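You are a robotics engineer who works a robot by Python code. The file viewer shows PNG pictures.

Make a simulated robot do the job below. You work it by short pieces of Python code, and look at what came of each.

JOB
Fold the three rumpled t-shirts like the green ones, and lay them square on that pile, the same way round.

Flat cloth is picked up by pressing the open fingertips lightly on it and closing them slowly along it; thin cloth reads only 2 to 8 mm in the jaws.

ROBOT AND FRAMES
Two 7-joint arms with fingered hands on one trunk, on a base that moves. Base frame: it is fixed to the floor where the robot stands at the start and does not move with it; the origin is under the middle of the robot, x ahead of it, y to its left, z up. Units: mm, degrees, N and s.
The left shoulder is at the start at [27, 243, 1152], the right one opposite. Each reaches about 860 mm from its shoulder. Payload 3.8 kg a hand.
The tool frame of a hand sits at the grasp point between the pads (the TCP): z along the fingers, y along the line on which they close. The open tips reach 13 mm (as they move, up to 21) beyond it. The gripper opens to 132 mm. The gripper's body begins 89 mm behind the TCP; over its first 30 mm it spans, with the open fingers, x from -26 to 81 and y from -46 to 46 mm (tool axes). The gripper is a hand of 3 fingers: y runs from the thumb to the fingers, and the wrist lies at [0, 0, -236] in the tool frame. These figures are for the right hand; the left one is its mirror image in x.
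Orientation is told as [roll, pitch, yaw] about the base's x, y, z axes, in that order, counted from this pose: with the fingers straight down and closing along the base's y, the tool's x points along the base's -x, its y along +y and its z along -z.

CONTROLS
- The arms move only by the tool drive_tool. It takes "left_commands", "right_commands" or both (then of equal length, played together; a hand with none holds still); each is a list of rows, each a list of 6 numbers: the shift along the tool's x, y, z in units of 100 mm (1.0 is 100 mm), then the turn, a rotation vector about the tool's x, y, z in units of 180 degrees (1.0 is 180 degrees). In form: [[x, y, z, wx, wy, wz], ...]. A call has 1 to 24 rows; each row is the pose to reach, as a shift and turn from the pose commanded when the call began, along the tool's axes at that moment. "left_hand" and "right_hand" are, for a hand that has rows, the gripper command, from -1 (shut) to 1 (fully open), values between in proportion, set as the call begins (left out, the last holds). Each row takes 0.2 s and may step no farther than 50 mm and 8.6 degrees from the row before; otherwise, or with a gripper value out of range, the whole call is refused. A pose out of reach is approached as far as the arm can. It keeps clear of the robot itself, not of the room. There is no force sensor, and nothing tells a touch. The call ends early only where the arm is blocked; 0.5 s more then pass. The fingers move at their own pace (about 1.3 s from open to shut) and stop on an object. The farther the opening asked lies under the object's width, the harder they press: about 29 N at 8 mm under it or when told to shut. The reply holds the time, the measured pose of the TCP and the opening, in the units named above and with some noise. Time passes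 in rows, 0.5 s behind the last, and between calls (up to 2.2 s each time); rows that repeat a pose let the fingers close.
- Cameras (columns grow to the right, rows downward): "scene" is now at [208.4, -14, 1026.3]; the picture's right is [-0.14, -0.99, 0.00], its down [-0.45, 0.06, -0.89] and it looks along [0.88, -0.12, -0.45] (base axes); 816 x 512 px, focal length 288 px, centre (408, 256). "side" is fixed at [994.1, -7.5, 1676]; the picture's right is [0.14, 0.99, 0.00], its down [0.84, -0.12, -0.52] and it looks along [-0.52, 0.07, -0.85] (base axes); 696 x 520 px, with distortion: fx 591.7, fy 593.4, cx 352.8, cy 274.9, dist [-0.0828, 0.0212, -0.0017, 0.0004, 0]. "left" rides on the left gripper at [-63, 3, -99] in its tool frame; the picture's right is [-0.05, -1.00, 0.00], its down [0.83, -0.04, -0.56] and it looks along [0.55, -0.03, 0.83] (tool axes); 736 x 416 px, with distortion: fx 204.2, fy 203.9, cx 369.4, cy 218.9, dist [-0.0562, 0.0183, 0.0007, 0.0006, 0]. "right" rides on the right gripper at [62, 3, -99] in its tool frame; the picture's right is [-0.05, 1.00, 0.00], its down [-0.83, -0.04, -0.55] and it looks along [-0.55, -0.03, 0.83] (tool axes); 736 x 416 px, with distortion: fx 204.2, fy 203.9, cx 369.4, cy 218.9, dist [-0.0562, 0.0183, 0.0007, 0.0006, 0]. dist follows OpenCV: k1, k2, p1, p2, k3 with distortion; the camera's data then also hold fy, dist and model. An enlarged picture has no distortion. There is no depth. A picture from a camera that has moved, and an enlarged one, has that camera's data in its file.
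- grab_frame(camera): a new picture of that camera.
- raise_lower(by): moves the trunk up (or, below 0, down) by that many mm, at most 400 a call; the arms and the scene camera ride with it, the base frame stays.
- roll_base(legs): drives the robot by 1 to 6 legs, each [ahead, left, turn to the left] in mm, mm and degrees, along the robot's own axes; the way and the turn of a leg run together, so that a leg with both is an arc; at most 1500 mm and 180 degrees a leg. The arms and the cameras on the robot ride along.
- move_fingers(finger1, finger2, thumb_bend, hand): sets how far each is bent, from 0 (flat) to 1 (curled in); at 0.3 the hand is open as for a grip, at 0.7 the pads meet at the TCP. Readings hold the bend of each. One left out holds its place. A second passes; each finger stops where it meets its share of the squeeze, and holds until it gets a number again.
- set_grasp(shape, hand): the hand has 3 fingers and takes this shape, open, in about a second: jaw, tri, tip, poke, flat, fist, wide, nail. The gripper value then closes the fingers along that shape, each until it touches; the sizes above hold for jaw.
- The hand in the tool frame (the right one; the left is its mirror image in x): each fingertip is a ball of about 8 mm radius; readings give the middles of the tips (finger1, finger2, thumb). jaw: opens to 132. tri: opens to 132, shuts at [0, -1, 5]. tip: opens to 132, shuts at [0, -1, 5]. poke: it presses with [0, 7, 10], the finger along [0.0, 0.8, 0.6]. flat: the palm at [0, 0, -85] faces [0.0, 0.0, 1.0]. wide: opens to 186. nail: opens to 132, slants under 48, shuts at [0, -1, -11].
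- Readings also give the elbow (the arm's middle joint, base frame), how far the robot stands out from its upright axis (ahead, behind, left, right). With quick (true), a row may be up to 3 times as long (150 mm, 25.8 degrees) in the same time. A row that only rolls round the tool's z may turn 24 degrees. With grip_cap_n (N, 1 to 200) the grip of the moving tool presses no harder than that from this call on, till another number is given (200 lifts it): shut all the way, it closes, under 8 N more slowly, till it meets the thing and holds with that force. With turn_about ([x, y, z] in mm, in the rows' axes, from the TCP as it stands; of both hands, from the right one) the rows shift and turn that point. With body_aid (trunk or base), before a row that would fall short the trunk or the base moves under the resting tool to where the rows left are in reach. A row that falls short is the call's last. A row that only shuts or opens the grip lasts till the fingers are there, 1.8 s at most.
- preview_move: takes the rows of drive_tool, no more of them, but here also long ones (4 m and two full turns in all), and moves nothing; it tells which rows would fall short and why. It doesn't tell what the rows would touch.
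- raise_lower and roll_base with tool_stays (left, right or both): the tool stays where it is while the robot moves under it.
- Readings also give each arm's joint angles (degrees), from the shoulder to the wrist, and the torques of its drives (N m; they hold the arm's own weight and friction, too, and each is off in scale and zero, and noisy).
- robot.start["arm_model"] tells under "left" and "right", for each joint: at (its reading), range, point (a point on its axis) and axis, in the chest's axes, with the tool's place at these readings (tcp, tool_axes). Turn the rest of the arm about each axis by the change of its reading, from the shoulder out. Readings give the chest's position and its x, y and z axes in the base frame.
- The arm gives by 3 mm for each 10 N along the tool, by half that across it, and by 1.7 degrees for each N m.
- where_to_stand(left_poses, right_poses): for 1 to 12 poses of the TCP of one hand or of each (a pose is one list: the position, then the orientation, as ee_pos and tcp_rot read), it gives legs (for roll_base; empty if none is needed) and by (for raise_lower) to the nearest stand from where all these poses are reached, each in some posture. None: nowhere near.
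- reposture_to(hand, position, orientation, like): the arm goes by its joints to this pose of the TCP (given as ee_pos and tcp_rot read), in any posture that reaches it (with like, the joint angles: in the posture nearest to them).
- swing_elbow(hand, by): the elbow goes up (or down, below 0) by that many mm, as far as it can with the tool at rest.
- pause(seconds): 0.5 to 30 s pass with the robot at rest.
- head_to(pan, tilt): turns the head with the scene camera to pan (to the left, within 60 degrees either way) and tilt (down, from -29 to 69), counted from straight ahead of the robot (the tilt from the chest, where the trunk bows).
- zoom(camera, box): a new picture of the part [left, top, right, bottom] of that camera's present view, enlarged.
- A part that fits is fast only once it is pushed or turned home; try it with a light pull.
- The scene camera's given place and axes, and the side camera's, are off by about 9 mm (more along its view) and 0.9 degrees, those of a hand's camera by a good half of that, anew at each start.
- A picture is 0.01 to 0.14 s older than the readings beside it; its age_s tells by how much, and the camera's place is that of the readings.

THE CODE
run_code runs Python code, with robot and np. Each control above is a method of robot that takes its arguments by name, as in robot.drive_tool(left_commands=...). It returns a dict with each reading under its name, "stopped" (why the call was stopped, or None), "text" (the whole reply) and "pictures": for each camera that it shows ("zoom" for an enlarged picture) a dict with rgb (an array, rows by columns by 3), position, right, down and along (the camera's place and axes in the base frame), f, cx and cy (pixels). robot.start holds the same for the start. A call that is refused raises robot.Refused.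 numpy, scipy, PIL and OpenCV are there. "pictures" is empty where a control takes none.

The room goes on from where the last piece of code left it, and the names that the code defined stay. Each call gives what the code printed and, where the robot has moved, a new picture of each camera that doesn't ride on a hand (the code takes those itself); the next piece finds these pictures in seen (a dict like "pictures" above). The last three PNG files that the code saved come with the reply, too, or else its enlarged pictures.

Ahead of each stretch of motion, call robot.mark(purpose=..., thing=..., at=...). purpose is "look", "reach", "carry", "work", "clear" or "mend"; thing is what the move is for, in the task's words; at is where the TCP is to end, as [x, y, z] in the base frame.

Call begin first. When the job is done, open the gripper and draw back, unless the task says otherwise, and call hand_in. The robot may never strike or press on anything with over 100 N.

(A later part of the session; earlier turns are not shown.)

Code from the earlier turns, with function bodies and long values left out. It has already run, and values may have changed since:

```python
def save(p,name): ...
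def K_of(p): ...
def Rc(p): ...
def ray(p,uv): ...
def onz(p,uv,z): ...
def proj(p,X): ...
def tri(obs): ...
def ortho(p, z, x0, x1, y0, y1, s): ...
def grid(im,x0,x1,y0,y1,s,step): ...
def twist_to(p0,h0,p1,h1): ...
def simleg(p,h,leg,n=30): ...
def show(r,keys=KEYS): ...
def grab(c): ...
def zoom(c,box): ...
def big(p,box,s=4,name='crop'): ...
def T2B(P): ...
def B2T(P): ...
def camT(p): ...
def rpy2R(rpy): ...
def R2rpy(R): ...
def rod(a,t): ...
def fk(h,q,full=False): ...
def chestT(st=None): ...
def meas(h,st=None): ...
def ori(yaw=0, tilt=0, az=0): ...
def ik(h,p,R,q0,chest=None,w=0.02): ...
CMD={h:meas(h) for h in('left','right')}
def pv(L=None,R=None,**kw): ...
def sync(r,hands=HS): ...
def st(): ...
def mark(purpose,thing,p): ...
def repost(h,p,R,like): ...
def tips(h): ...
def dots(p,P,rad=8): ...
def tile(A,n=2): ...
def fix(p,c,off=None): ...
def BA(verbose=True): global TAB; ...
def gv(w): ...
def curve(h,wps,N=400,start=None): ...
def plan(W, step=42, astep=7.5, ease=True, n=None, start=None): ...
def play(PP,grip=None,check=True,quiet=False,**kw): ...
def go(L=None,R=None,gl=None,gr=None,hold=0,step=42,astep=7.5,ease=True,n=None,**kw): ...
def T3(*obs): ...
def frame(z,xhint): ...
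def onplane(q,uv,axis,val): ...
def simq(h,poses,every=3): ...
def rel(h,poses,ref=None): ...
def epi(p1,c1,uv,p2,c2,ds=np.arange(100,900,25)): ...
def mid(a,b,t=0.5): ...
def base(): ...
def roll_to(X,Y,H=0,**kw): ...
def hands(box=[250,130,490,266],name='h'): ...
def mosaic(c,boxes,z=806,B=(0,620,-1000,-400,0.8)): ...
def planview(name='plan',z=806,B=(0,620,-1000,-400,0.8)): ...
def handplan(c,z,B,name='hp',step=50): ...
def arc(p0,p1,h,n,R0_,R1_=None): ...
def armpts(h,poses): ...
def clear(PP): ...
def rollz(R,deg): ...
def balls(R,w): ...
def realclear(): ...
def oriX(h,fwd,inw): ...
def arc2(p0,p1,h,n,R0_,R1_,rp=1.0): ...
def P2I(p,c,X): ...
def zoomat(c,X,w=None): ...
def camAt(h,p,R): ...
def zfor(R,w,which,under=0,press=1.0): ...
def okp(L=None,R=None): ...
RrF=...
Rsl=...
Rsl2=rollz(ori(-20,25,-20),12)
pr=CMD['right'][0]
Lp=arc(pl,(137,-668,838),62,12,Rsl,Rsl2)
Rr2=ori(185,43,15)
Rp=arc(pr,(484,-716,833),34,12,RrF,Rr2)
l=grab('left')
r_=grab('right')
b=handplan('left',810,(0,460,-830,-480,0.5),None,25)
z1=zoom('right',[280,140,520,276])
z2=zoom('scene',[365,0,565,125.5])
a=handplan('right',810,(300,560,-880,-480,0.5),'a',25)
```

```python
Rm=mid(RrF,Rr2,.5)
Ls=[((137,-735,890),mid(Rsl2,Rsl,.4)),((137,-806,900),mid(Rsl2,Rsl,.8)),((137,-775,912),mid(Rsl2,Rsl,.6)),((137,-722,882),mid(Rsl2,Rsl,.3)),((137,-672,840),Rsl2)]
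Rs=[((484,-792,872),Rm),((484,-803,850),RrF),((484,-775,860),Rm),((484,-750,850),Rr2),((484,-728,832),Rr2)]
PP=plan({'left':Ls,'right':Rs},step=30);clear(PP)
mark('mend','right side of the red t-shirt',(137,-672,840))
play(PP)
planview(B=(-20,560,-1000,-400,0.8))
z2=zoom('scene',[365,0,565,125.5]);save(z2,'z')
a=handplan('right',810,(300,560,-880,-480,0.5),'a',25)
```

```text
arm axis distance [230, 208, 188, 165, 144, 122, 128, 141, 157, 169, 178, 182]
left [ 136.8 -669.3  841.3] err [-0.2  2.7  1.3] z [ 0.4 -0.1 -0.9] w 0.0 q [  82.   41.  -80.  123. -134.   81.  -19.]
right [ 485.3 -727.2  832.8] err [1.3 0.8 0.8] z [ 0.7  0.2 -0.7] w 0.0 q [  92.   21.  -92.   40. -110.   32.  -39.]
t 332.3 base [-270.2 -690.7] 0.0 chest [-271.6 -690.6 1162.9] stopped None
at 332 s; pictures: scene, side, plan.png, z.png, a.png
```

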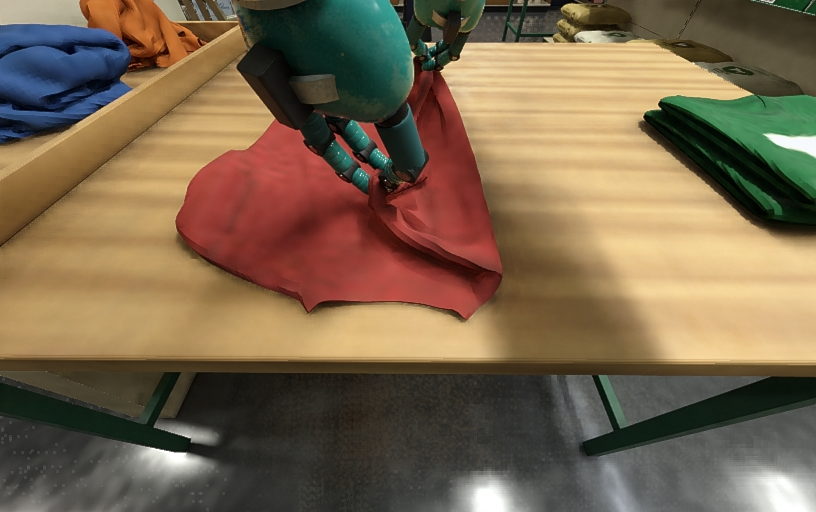

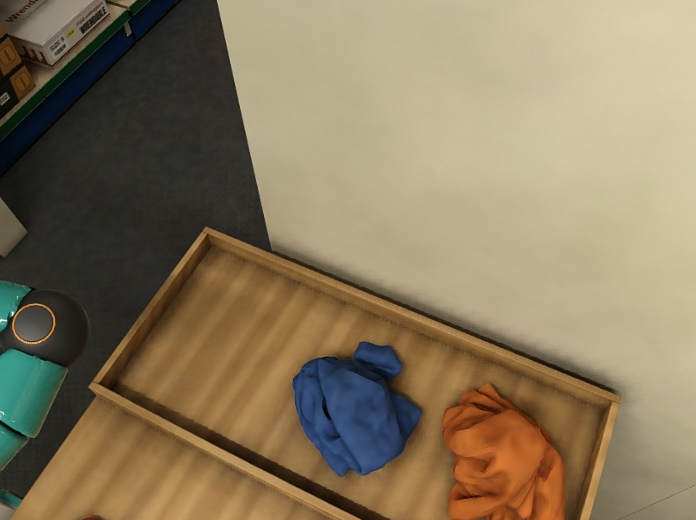

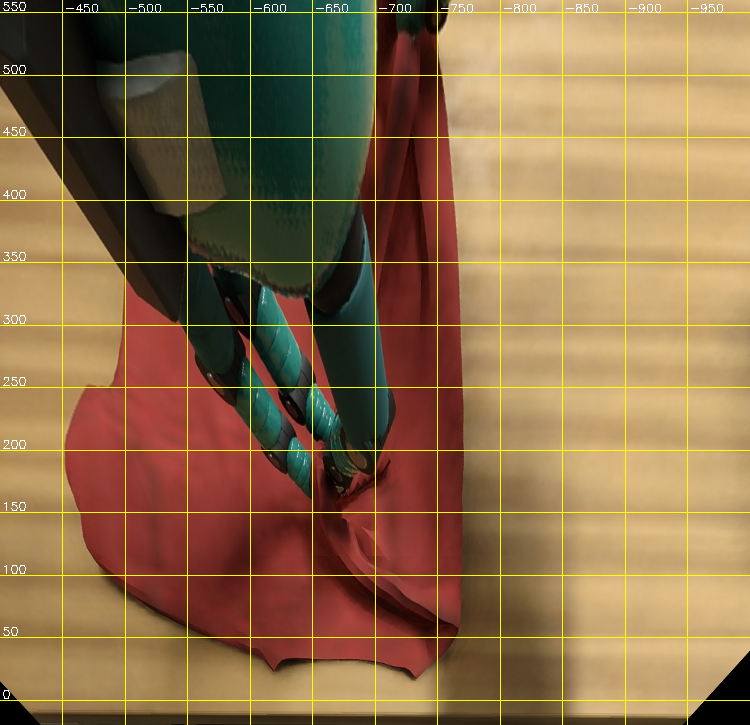

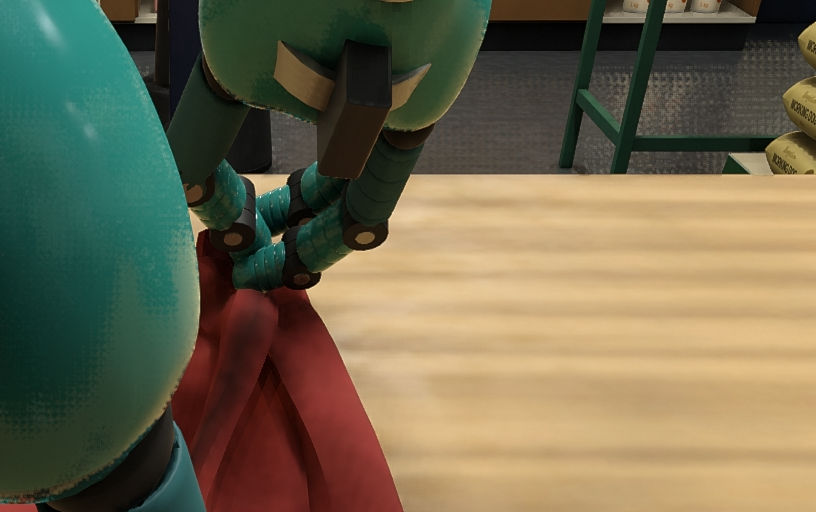

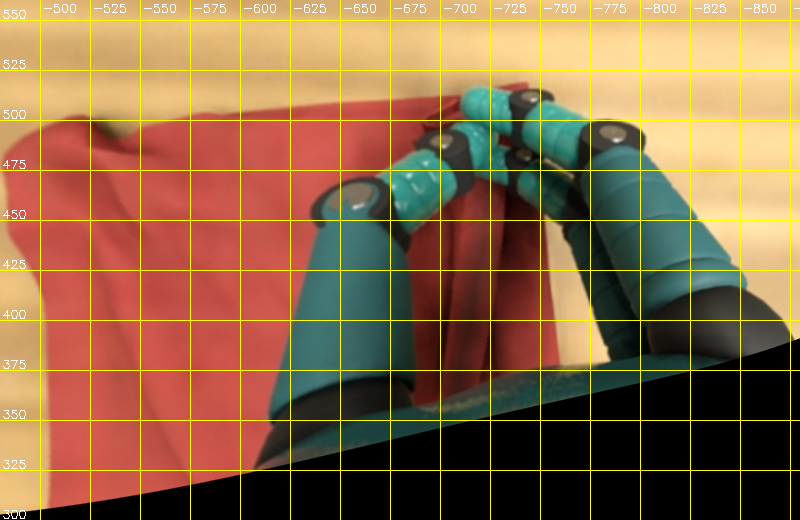

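```python
pl,Rl=CMD['left'];pr,Rr=CMD['right']
mark('clear','red t-shirt',pl+[0,0,55])
go(L=[(pl+[0,2,-2],Rl)],R=[(pr+[0,0,1],Rr)],gl=42,gr=42,n=1,hold=2,quiet=True)
go(L=[(pl+[0,5,25],Rl),(pl+[10,25,60],Rl)],R=[(pr+[-2,0,25],Rr),(pr+[-22,0,60],Rr)],step=25)
l=grab('left');r_=grab('right')
save({'rgb':np.vstack([l['rgb'],r_['rgb']])},'lr')
planview(B=(-20,560,-1000,-400,0.8))
```

```text
left [ 145.4 -647.6  899.6] err [-1.6 -0.6 -0.4] z [ 0.4 -0.1 -0.9] w 40.3 q [  86.   48.  -75.  127. -124.   82.  -22.]
right [ 464.8 -726.7  892.2] err [2.8 1.3 0.2] z [ 0.7  0.2 -0.7] w 43.4 q [  99.   30.  -95.   59. -115.   38.  -26.]
t 334.6 base [-270.3 -690.6] 0.0 chest [-271.5 -690.5 1162.8] stopped None
at 335 s; pictures: scene, side, lr.png, plan.png
```

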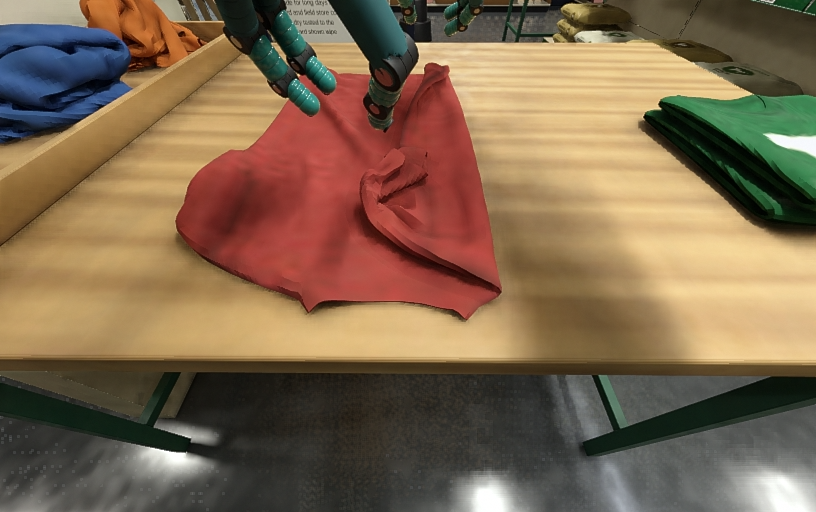

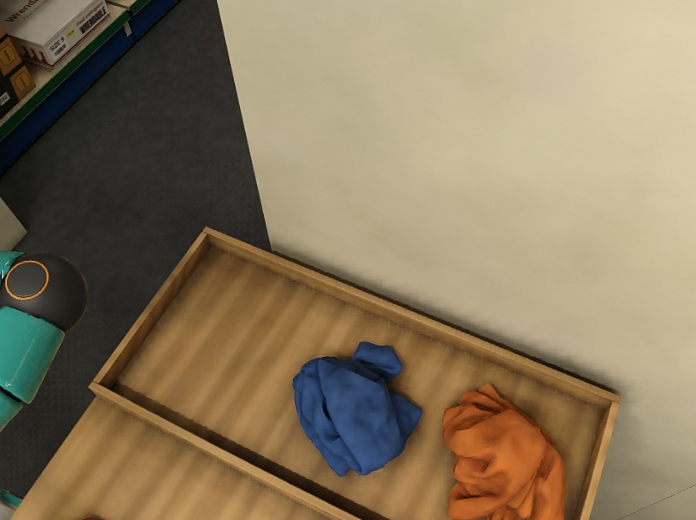

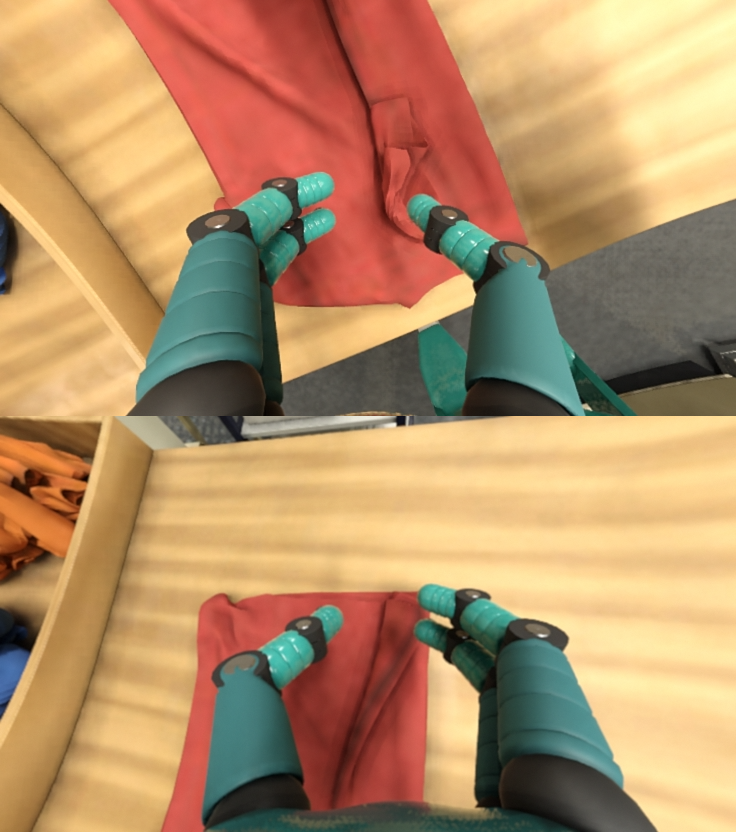

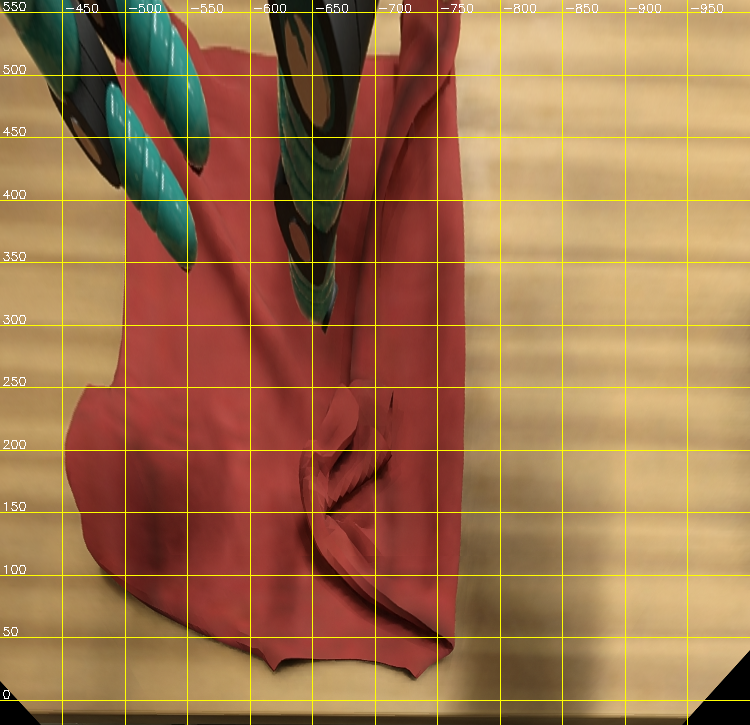

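```python
def lev(R,w=40,d=0):
    # roll about the fingers so that the thumb is d mm lower than the lower finger
    best=min(np.arange(-35,35.1,1),key=lambda a:abs((balls(rollz(R,a),w)[:2,2].min()-balls(rollz(R,a),w)[2,2])-d)+0.01*abs(a))
    return rollz(R,best)
Rhl=lev(ori(0,38,0),40,2);Rsr=lev(ori(215,35,35),40,2)
print(balls(Rhl,40).round(),balls(Rsr,40).round())
Ls=[((210,-560,915),mid(CMD['left'][1],Rhl,.35)),((340,-505,905),mid(CMD['left'][1],Rhl,.8)),((425,-505,880),Rhl),((450,-508,866),Rhl)]
Rs=[((400,-745,905),mid(CMD['right'][1],Rsr,.2)),((270,-715,905),mid(CMD['right'][1],Rsr,.55)),((150,-600,880),Rsr),((102,-500,858),Rsr)]
PP=plan({'left':Ls,'right':Rs});clear(PP);print(okp(PP['left'],PP['right']))
```

```text
[[  0.  30.  -6.]
 [ 18.  24.   8.]
 [ -4. -28.  -8.]] [[ 29.  -8.   7.]
 [ 18. -25.  -6.]
 [-20.  20.  -8.]]
arm axis distance [193, 207, 219, 223, 206, 203, 210, 192, 180, 176, 176, 173, 164, 158]
True
at 335 s; pictures: scene, side
```

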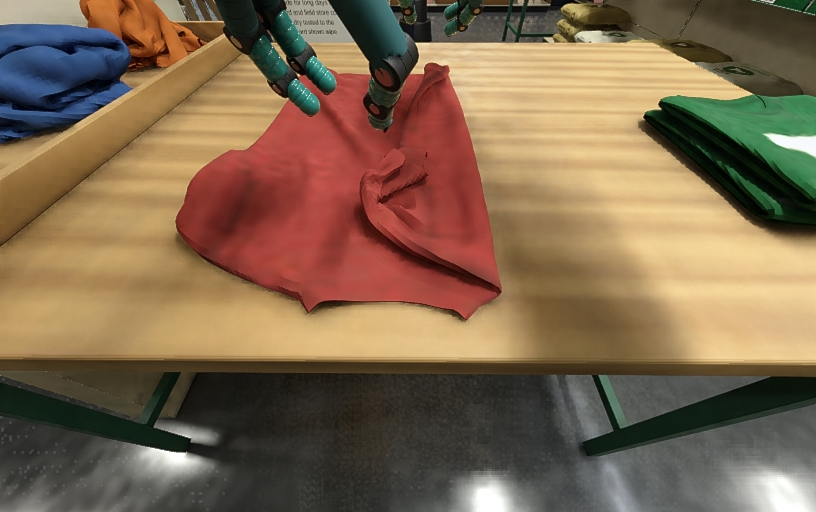

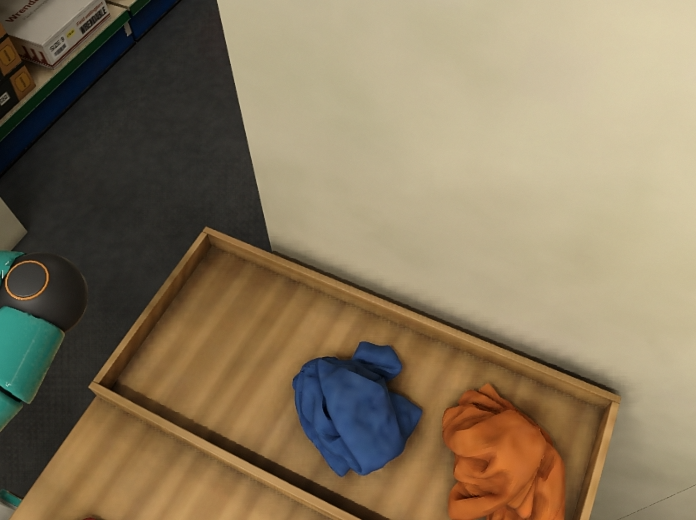

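```python
mark('reach','left side of the red t-shirt',(465,-510,817))
play(PP)
a=handplan('left',808,(380,560,-620,-420,0.4),None,25)
b=handplan('right',808,(40,260,-600,-400,0.4),None,25)
save({'rgb':a},'a');save({'rgb':b},'b')
l=grab('left');r_=grab('right')
save({'rgb':np.vstack([l['rgb'],r_['rgb']])},'lr')
```

```text
left [ 450.3 -507.9  865.9] err [ 0.3  0.1 -0.1] z [ 0.6  0.  -0.8] w 40.3 q [  84.   43.  -73.   67. -127.   53.  -52.]
right [ 104.2 -499.   857.5] err [ 2.2  1.  -0.5] z [ 0.5  0.3 -0.8] w 43.4 q [ 106.   10.  -96.  103. -134.   66.  -11.]
t 337.9 base [-270.3 -690.6] 0.0 chest [-272.3 -690.5 1163.7] stopped None
at 338 s; pictures: scene, side, a.png, b.png, lr.png
```

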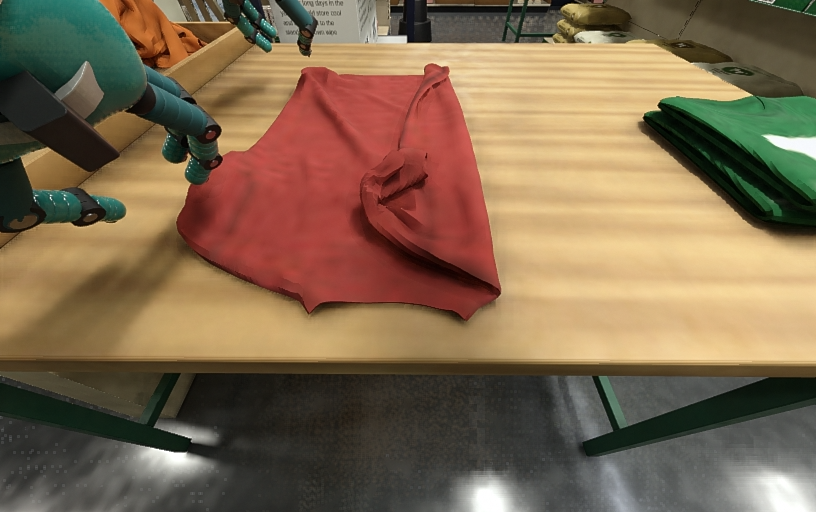

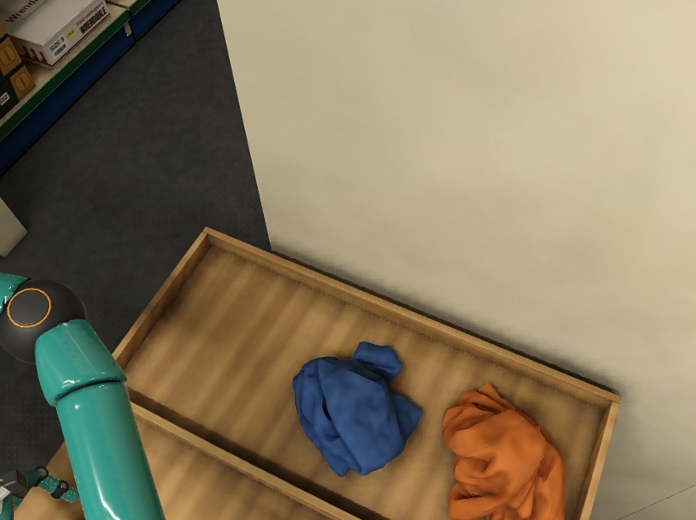

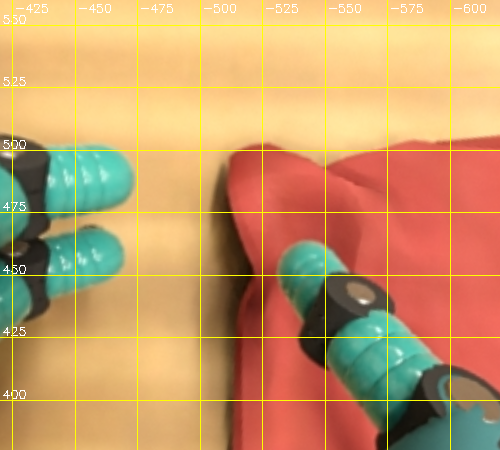

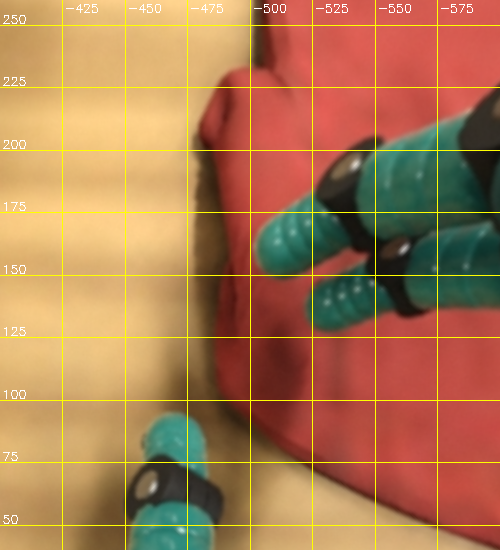

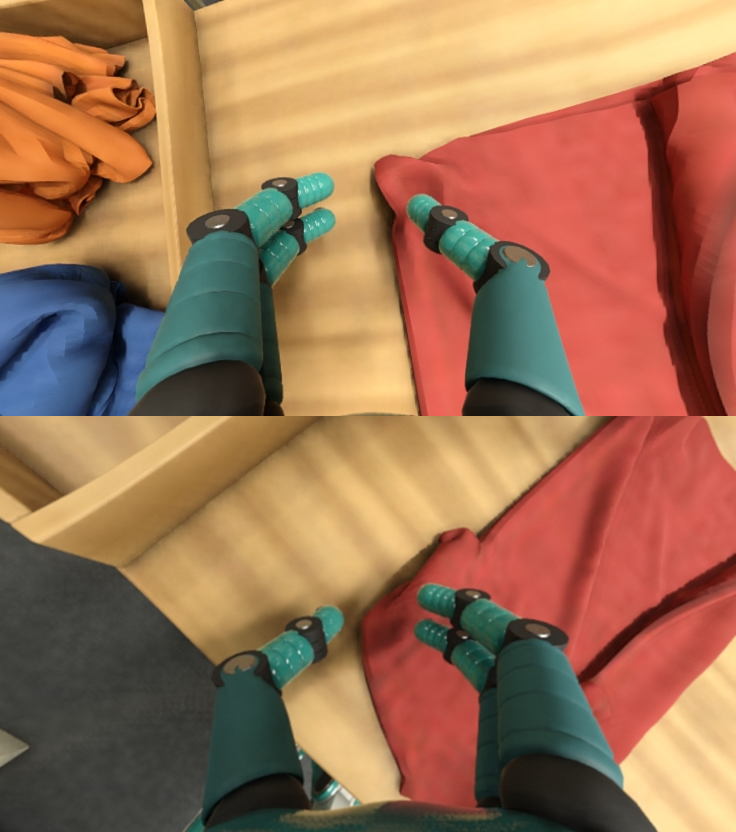

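```python
Rhl2=lev(ori(0,38,0),32,0);print(balls(Rhl2,32).round(1),balls(Rhl2,0).round(1))
zl=zfor(Rhl2,32,'all');zr=zfor(Rsr,40,'t');print(zl,zr)
go(L=[((470,-512,838),Rhl2),((477,-513,zl),Rhl2)],R=[((103,-488,838),Rsr),((104,-487,zr),Rsr)],gl=32,gr=40,step=22,quiet=True)
go(L=[((477,-527,zfor(Rhl2,0,'all')),Rhl2)],R=[((113,-498,zfor(Rsr,0,'all')),Rsr)],gl=0,gr=0,n=3,hold=3,grip_cap_n=7)
hands()
b=zoom('scene',[100,40,400,260]);save(b,'b')
```

```text
[[ -1.2  26.3  -7.3]
 [ 17.1  20.1   7. ]
 [ -2.6 -24.1  -7.1]] [[-4.4 10.8 -9.8]
 [13.8  4.6  4.5]
 [ 0.6 -8.7 -4.6]]
814.7519756356483 815.6398362712137
left [ 477.6 -526.1  821.3] err [0.6 0.9 4. ] z [ 0.6  0.  -0.8] w 0.0 q [  83.   32.  -74.   49. -126.   46.  -57.]
right [ 114.9 -496.4  820.7] err [1.9 1.6 3.9] z [ 0.5  0.3 -0.8] w 0.1 q [ 103.    8. -100.   98. -137.   63.  -11.]
t 341.0 base [-270.2 -690.7] 0.0 chest [-272.2 -690.8 1164.2] stopped None
at 342 s; pictures: scene, side, h.png, b.png
```

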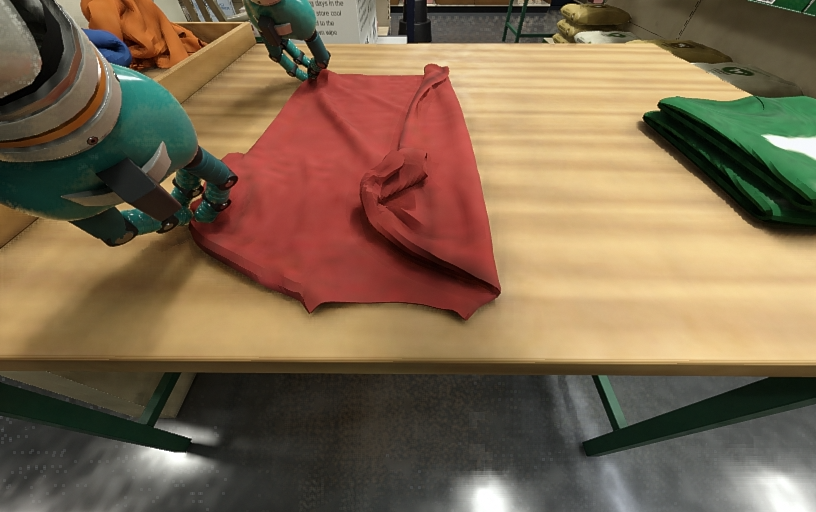

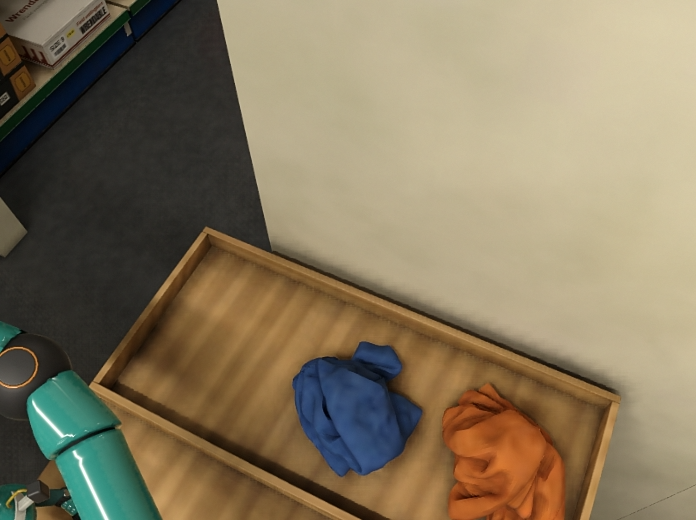

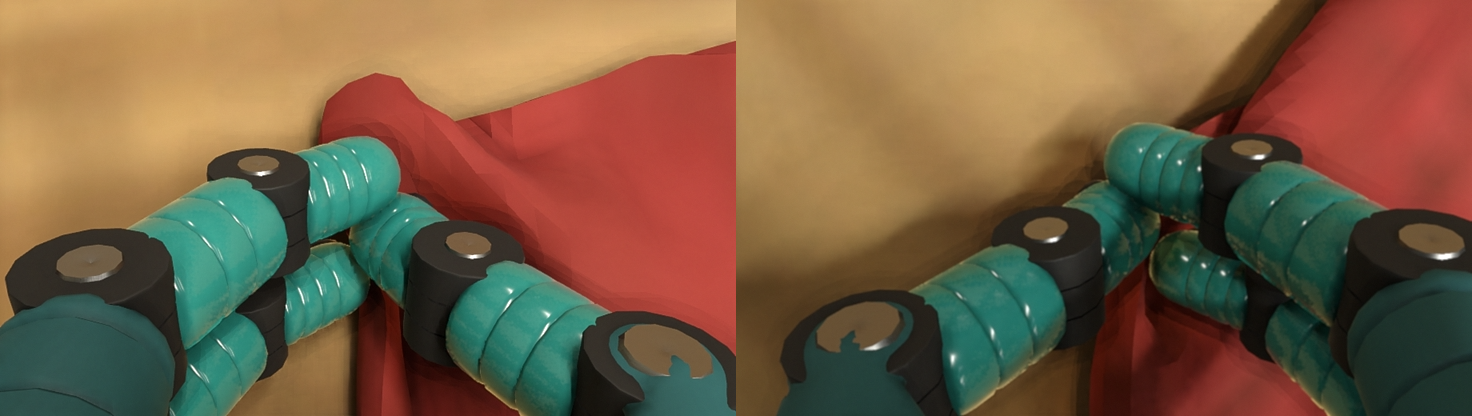

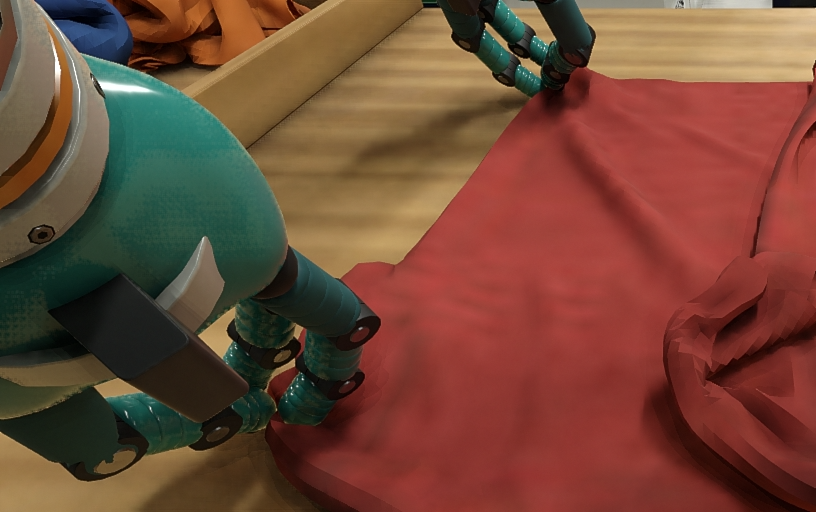

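```python
mark('work','red t-shirt',(113,-655,840))
pl=CMD['left'][0];pr=CMD['right'][0]
go(L=[(pl+[0,-6,22],Rhl2)],R=[(pr+[0,-6,26],Rsr)],gl=0,gr=0,n=3,grip_cap_n=12)
hands()
b=zoom('scene',[100,40,400,260]);save(b,'b')
```

```text
left [ 475.  -532.8  840.1] err [-2.   0.2  0.8] z [ 0.6 -0.  -0.8] w 0.0 q [  84.   33.  -74.   52. -126.   49.  -56.]
right [ 115.  -502.4  842.1] err [ 2.   1.6 -0.7] z [ 0.5  0.3 -0.8] w 0.1 q [ 105.   10.  -98.  101. -135.   64.  -11.]
t 343.0 base [-270.2 -690.6] 0.0 chest [-272.9 -690.  1163.9] stopped None
at 345 s; pictures: scene, side, h.png, b.png
```

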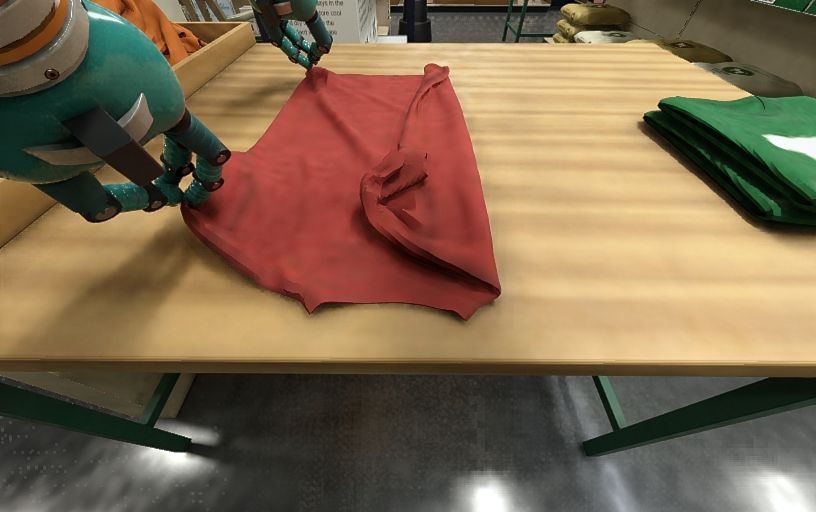

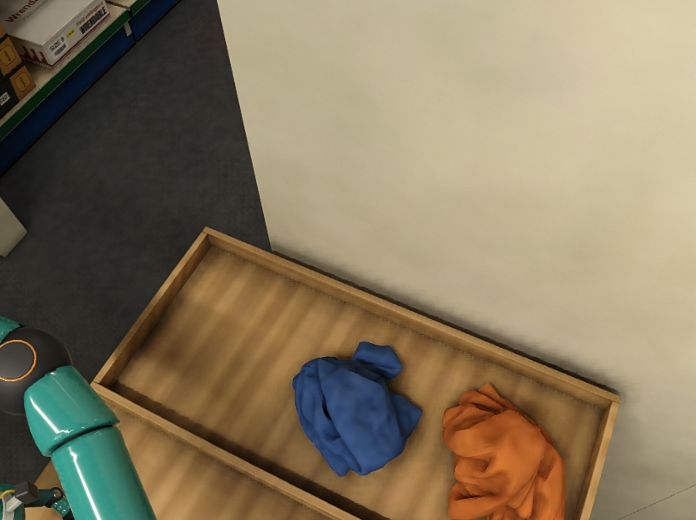

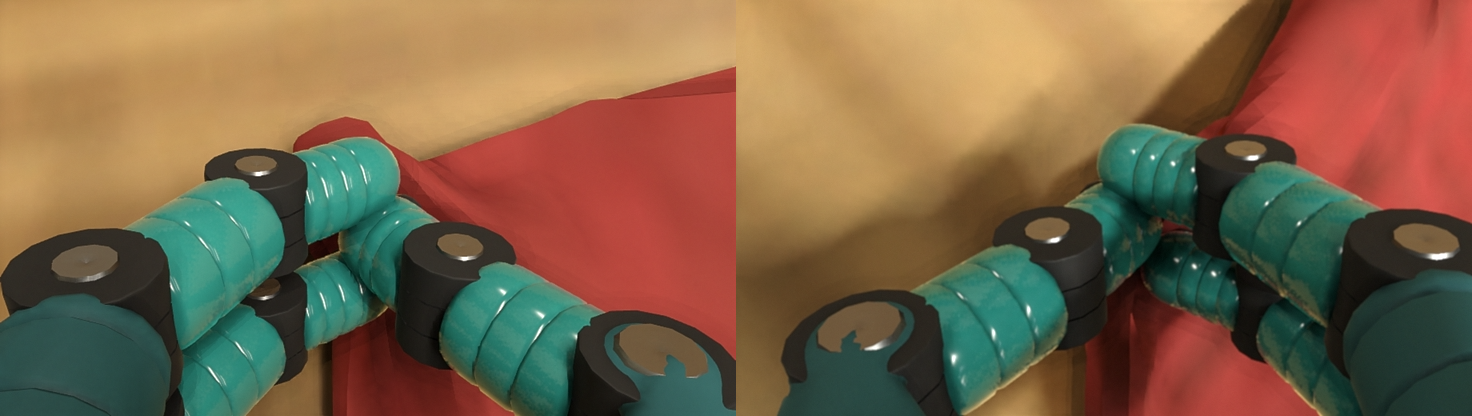

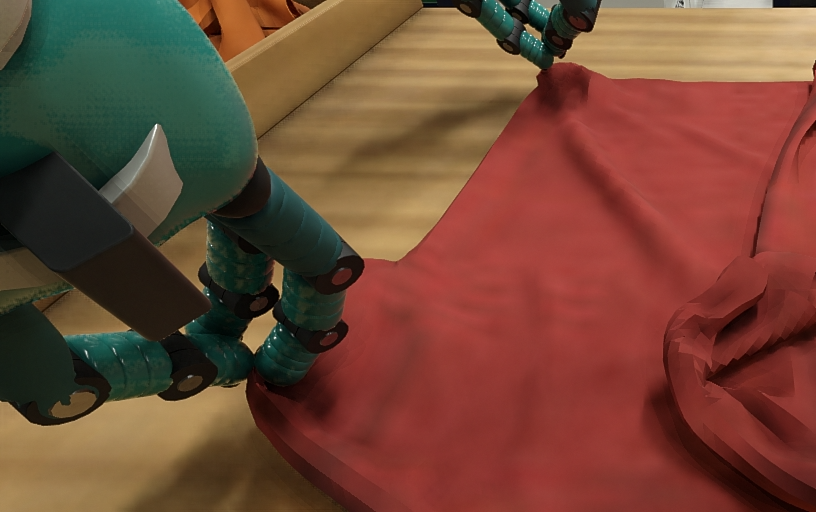

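```python
mark('mend','left hem corner of the red t-shirt',(484,-535,817))
go(L=[((478,-530,842),Rhl)],gl=42,n=1,hold=1)
a=handplan('left',810,(420,540,-600,-460,0.25),'a',10)
z=zoom('left',[270,120,480,239]);save(z,'z')
z2=zoomat('scene',(480,-525,815),100);save(z2,'z2')
```

```text
left [ 478.8 -530.1  843.6] err [ 0.8 -0.1  1.6] z [ 0.6  0.  -0.8] w 41.9 q [  84.   33.  -74.   51. -125.   49.  -57.]
right [ 115.1 -502.5  842.1] err [ 2.1  1.5 -0.7] z [ 0.5  0.3 -0.8] w 0.1 q [ 105.   10.  -98.  101. -135.   64.  -11.]
t 346.7 base [-270.2 -690.6] 0.0 chest [-272.9 -690.  1164. ] stopped None
at 347 s; pictures: scene, side, a.png, z.png, z2.png
```

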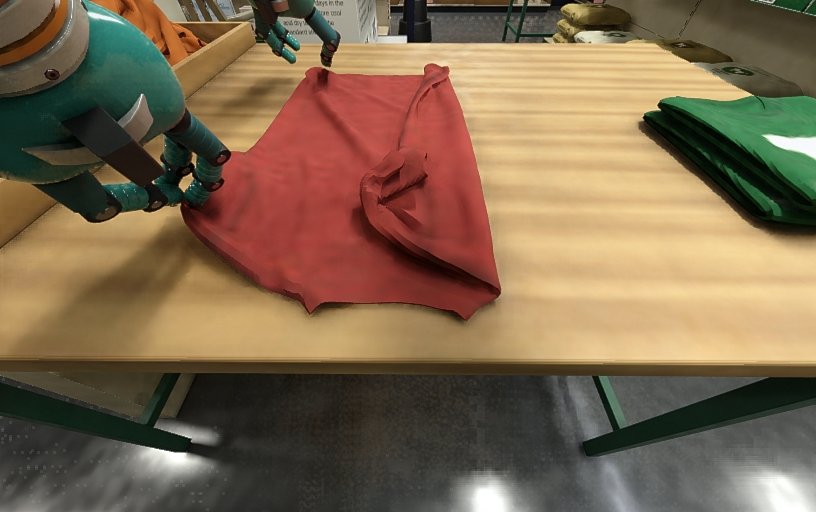

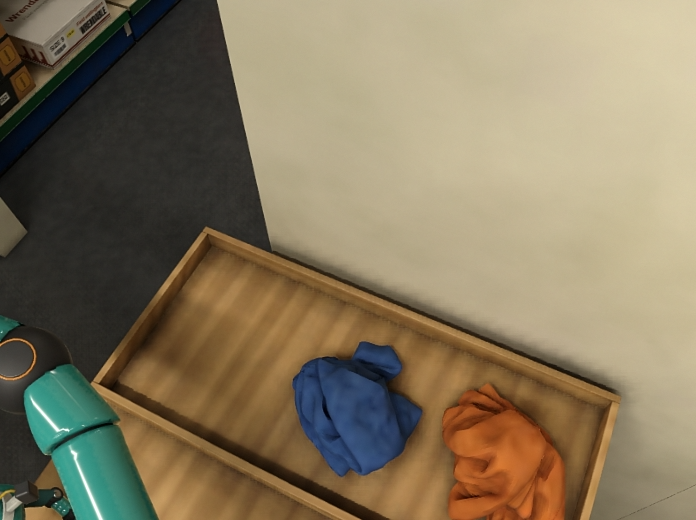

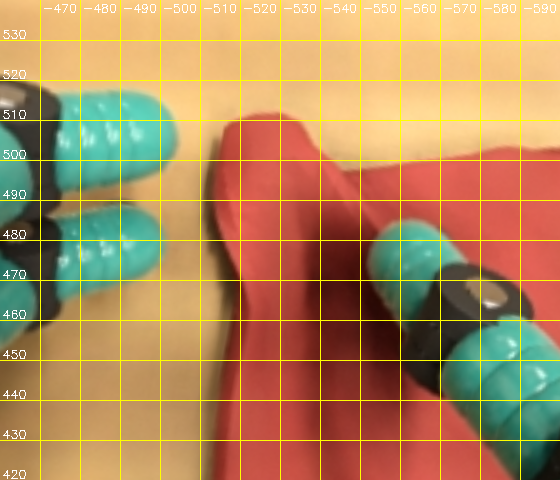

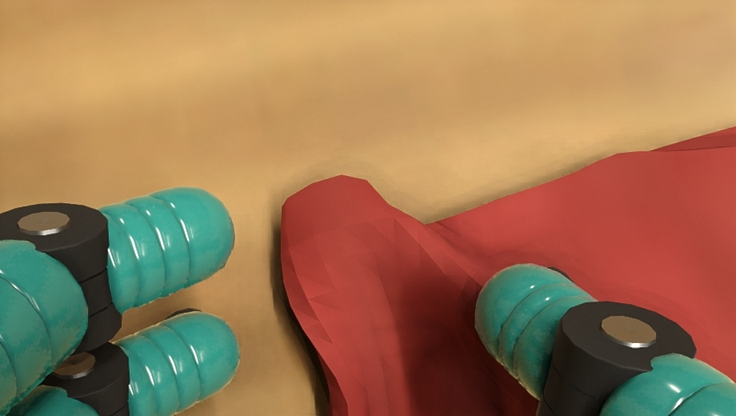

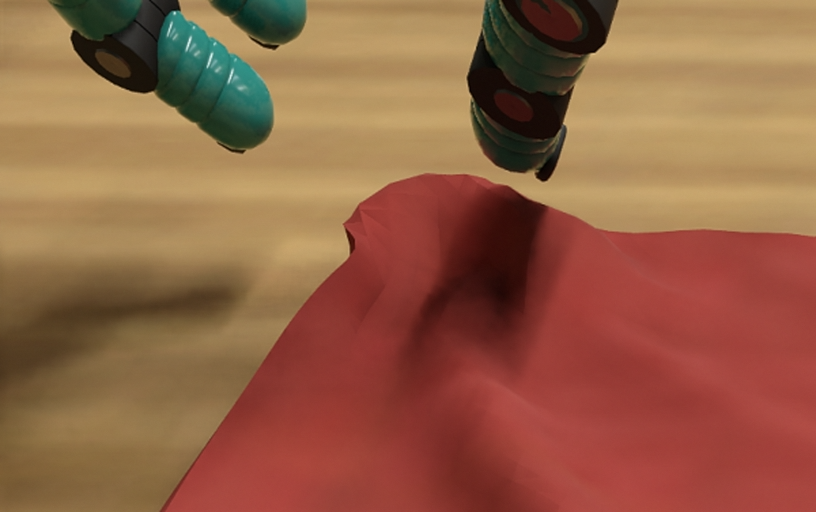

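```python
Rhl=lev(ori(0,40,0),40,0)
go(L=[((486,-531,zfor(Rhl,42,'all')+0.5),Rhl)],step=14,quiet=True)
go(L=[((486,-534,zfor(Rhl,0,'all')),Rhl)],gl=0,n=2,hold=3,grip_cap_n=7,quiet=True)
z=zoom('left',[270,120,480,239]);save(z,'z')
go(L=[((486,-540,840),Rhl)],gl=0,n=3,grip_cap_n=12)
z1=zoom('left',[270,120,480,239]);save(z1,'z1')
z2=zoomat('scene',(480,-525,815),120);save(z2,'z2')
```

```text
left [ 485.2 -539.9  841.2] err [-0.8  0.1  1.2] z [ 0.6 -0.  -0.8] w 0.0 q [  84.   31.  -74.   49. -128.   47.  -53.]
right [ 114.8 -502.5  842.3] err [ 1.8  1.5 -0.5] z [ 0.5  0.3 -0.8] w 0.1 q [ 105.   10.  -98.  101. -135.   64.  -11.]
t 352.1 base [-270.2 -690.6] 0.0 chest [-272.5 -690.2 1164.1] stopped None
at 352 s; pictures: scene, side, z.png, z1.png, z2.png
```

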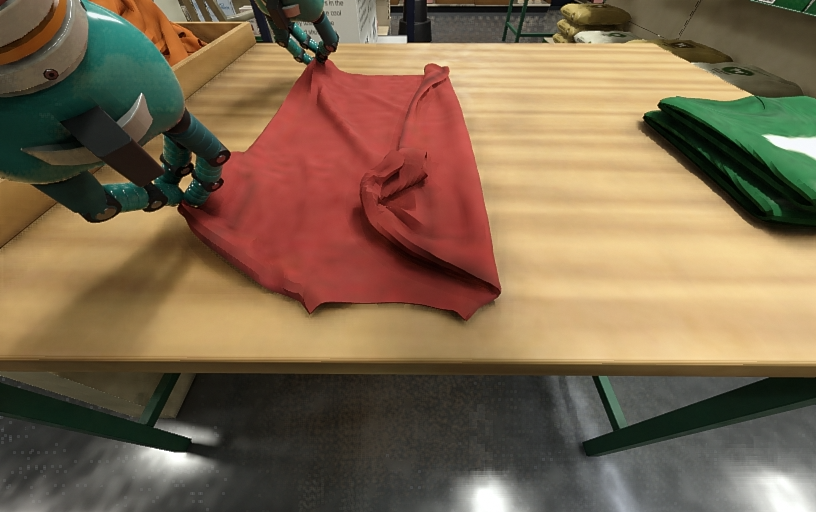

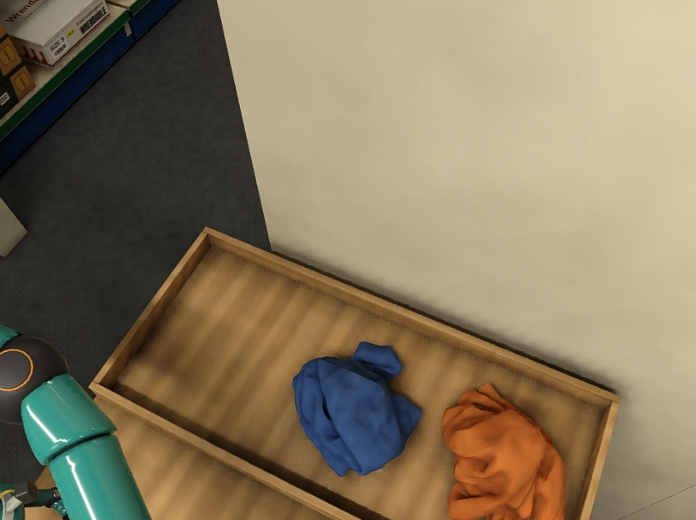

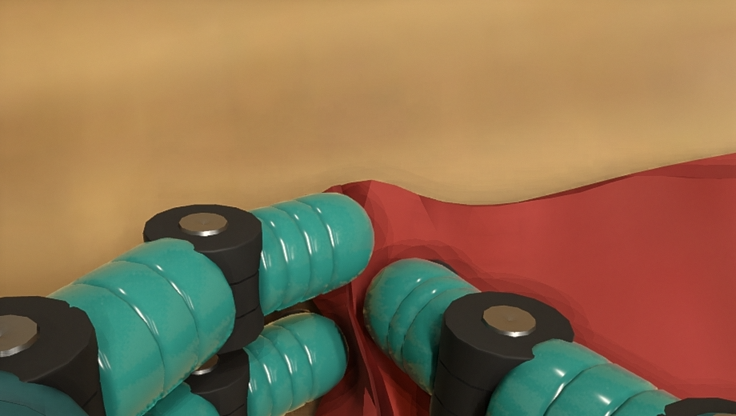

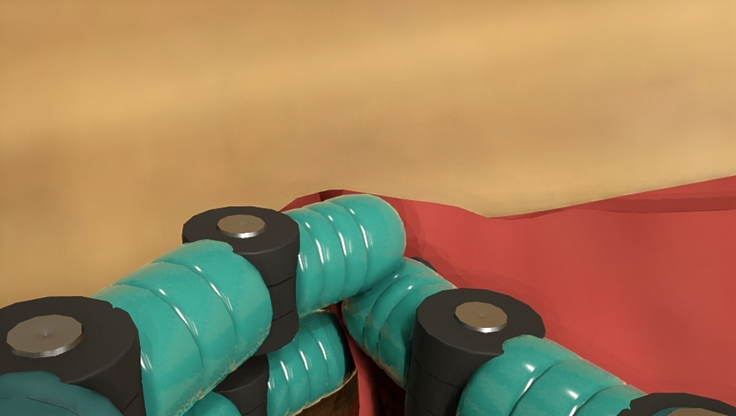

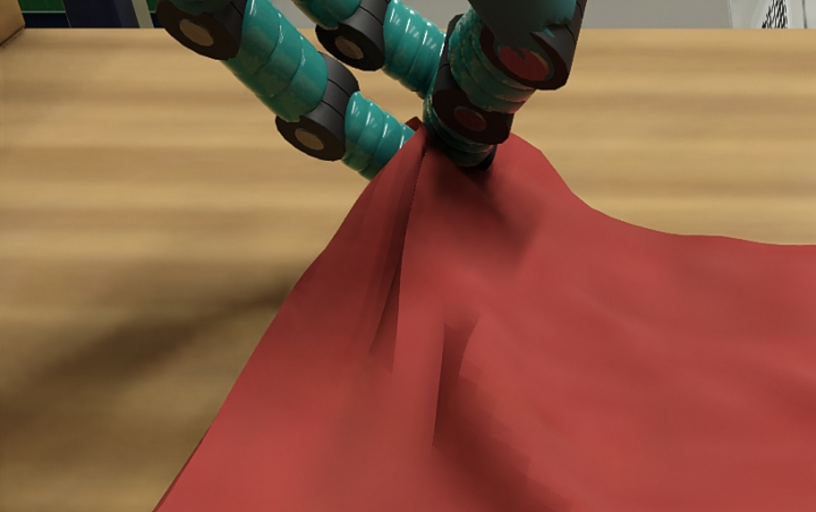

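```python
Rsr2=lev(ori(200,25,20),40,0);Rhl3=lev(ori(-6,43,-10),40,0)
Ls=[((486,-556,856),mid(Rhl,Rhl3,.25)),((486,-578,864),mid(Rhl,Rhl3,.5)),((486,-602,853),mid(Rhl,Rhl3,.75)),((486,-618,834),Rhl3)]
Rs=[((113,-530,874),mid(Rsr,Rsr2,.25)),((113,-572,896),mid(Rsr,Rsr2,.5)),((113,-618,874),mid(Rsr,Rsr2,.75)),((113,-650,842),Rsr2)]
PP=plan({'left':Ls,'right':Rs},step=25);clear(PP)
mark('work','red t-shirt',(113,-650,842))
play(PP)
planview(B=(-20,560,-1000,-400,0.8))
l=grab('left');r_=grab('right')
save({'rgb':np.vstack([l['rgb'],r_['rgb']])},'lr')
```

```text
arm axis distance [131, 126, 125, 127, 135, 145, 155, 162, 166]
left [ 485.5 -615.3  835.6] err [-0.5  2.7  1.6] z [ 0.7 -0.1 -0.7] w 0.0 q [  85.   25.  -75.   46. -128.   40.  -58.]
right [ 113.4 -648.8  841.4] err [ 0.4  1.2 -0.6] z [ 0.4  0.1 -0.9] w 0.1 q [ 102.   30.  -98.  119. -128.   70.   -2.]
t 354.7 base [-270.2 -690.6] 0.0 chest [-272.7 -690.1 1164.4] stopped None
at 355 s; pictures: scene, side, plan.png, lr.png
```

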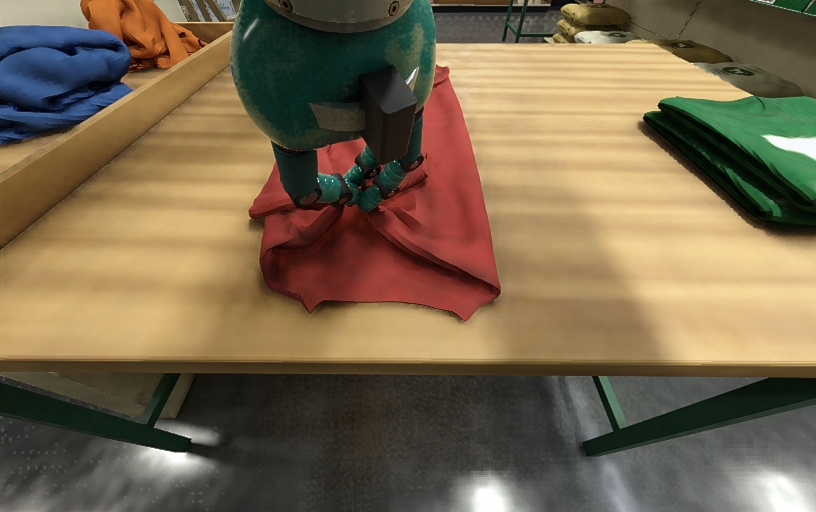

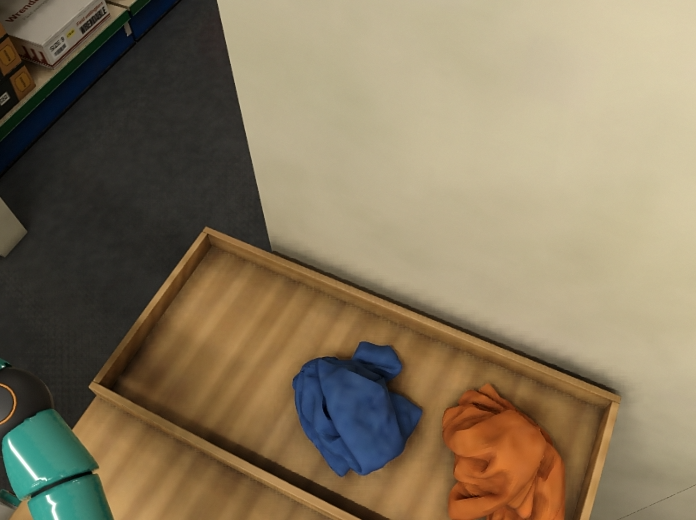

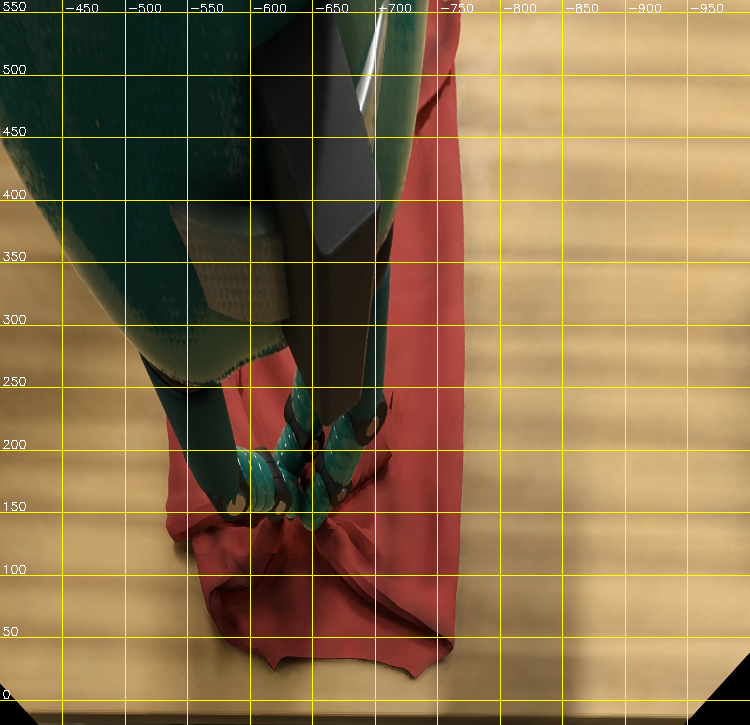

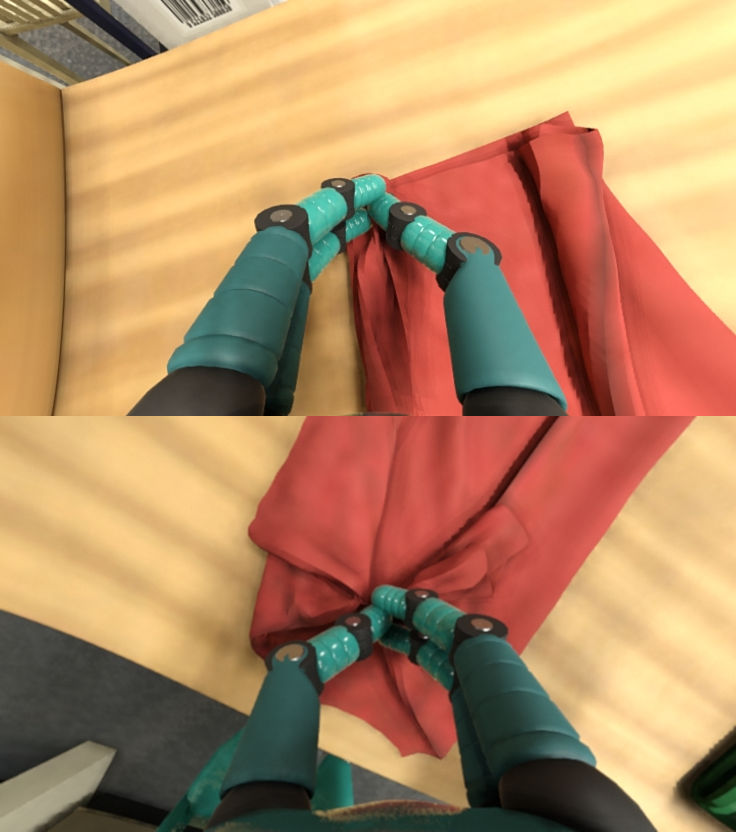

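```python
a=handplan('right',815,(0,340,-800,-490,0.45),'a',25)
b=handplan('left',810,(360,540,-800,-540,0.45),'b',25)
z=zoom('scene',[210,130,450,330]);save(z,'z')
```

```text
at 355 s; pictures: a.png, b.png, z.png
```

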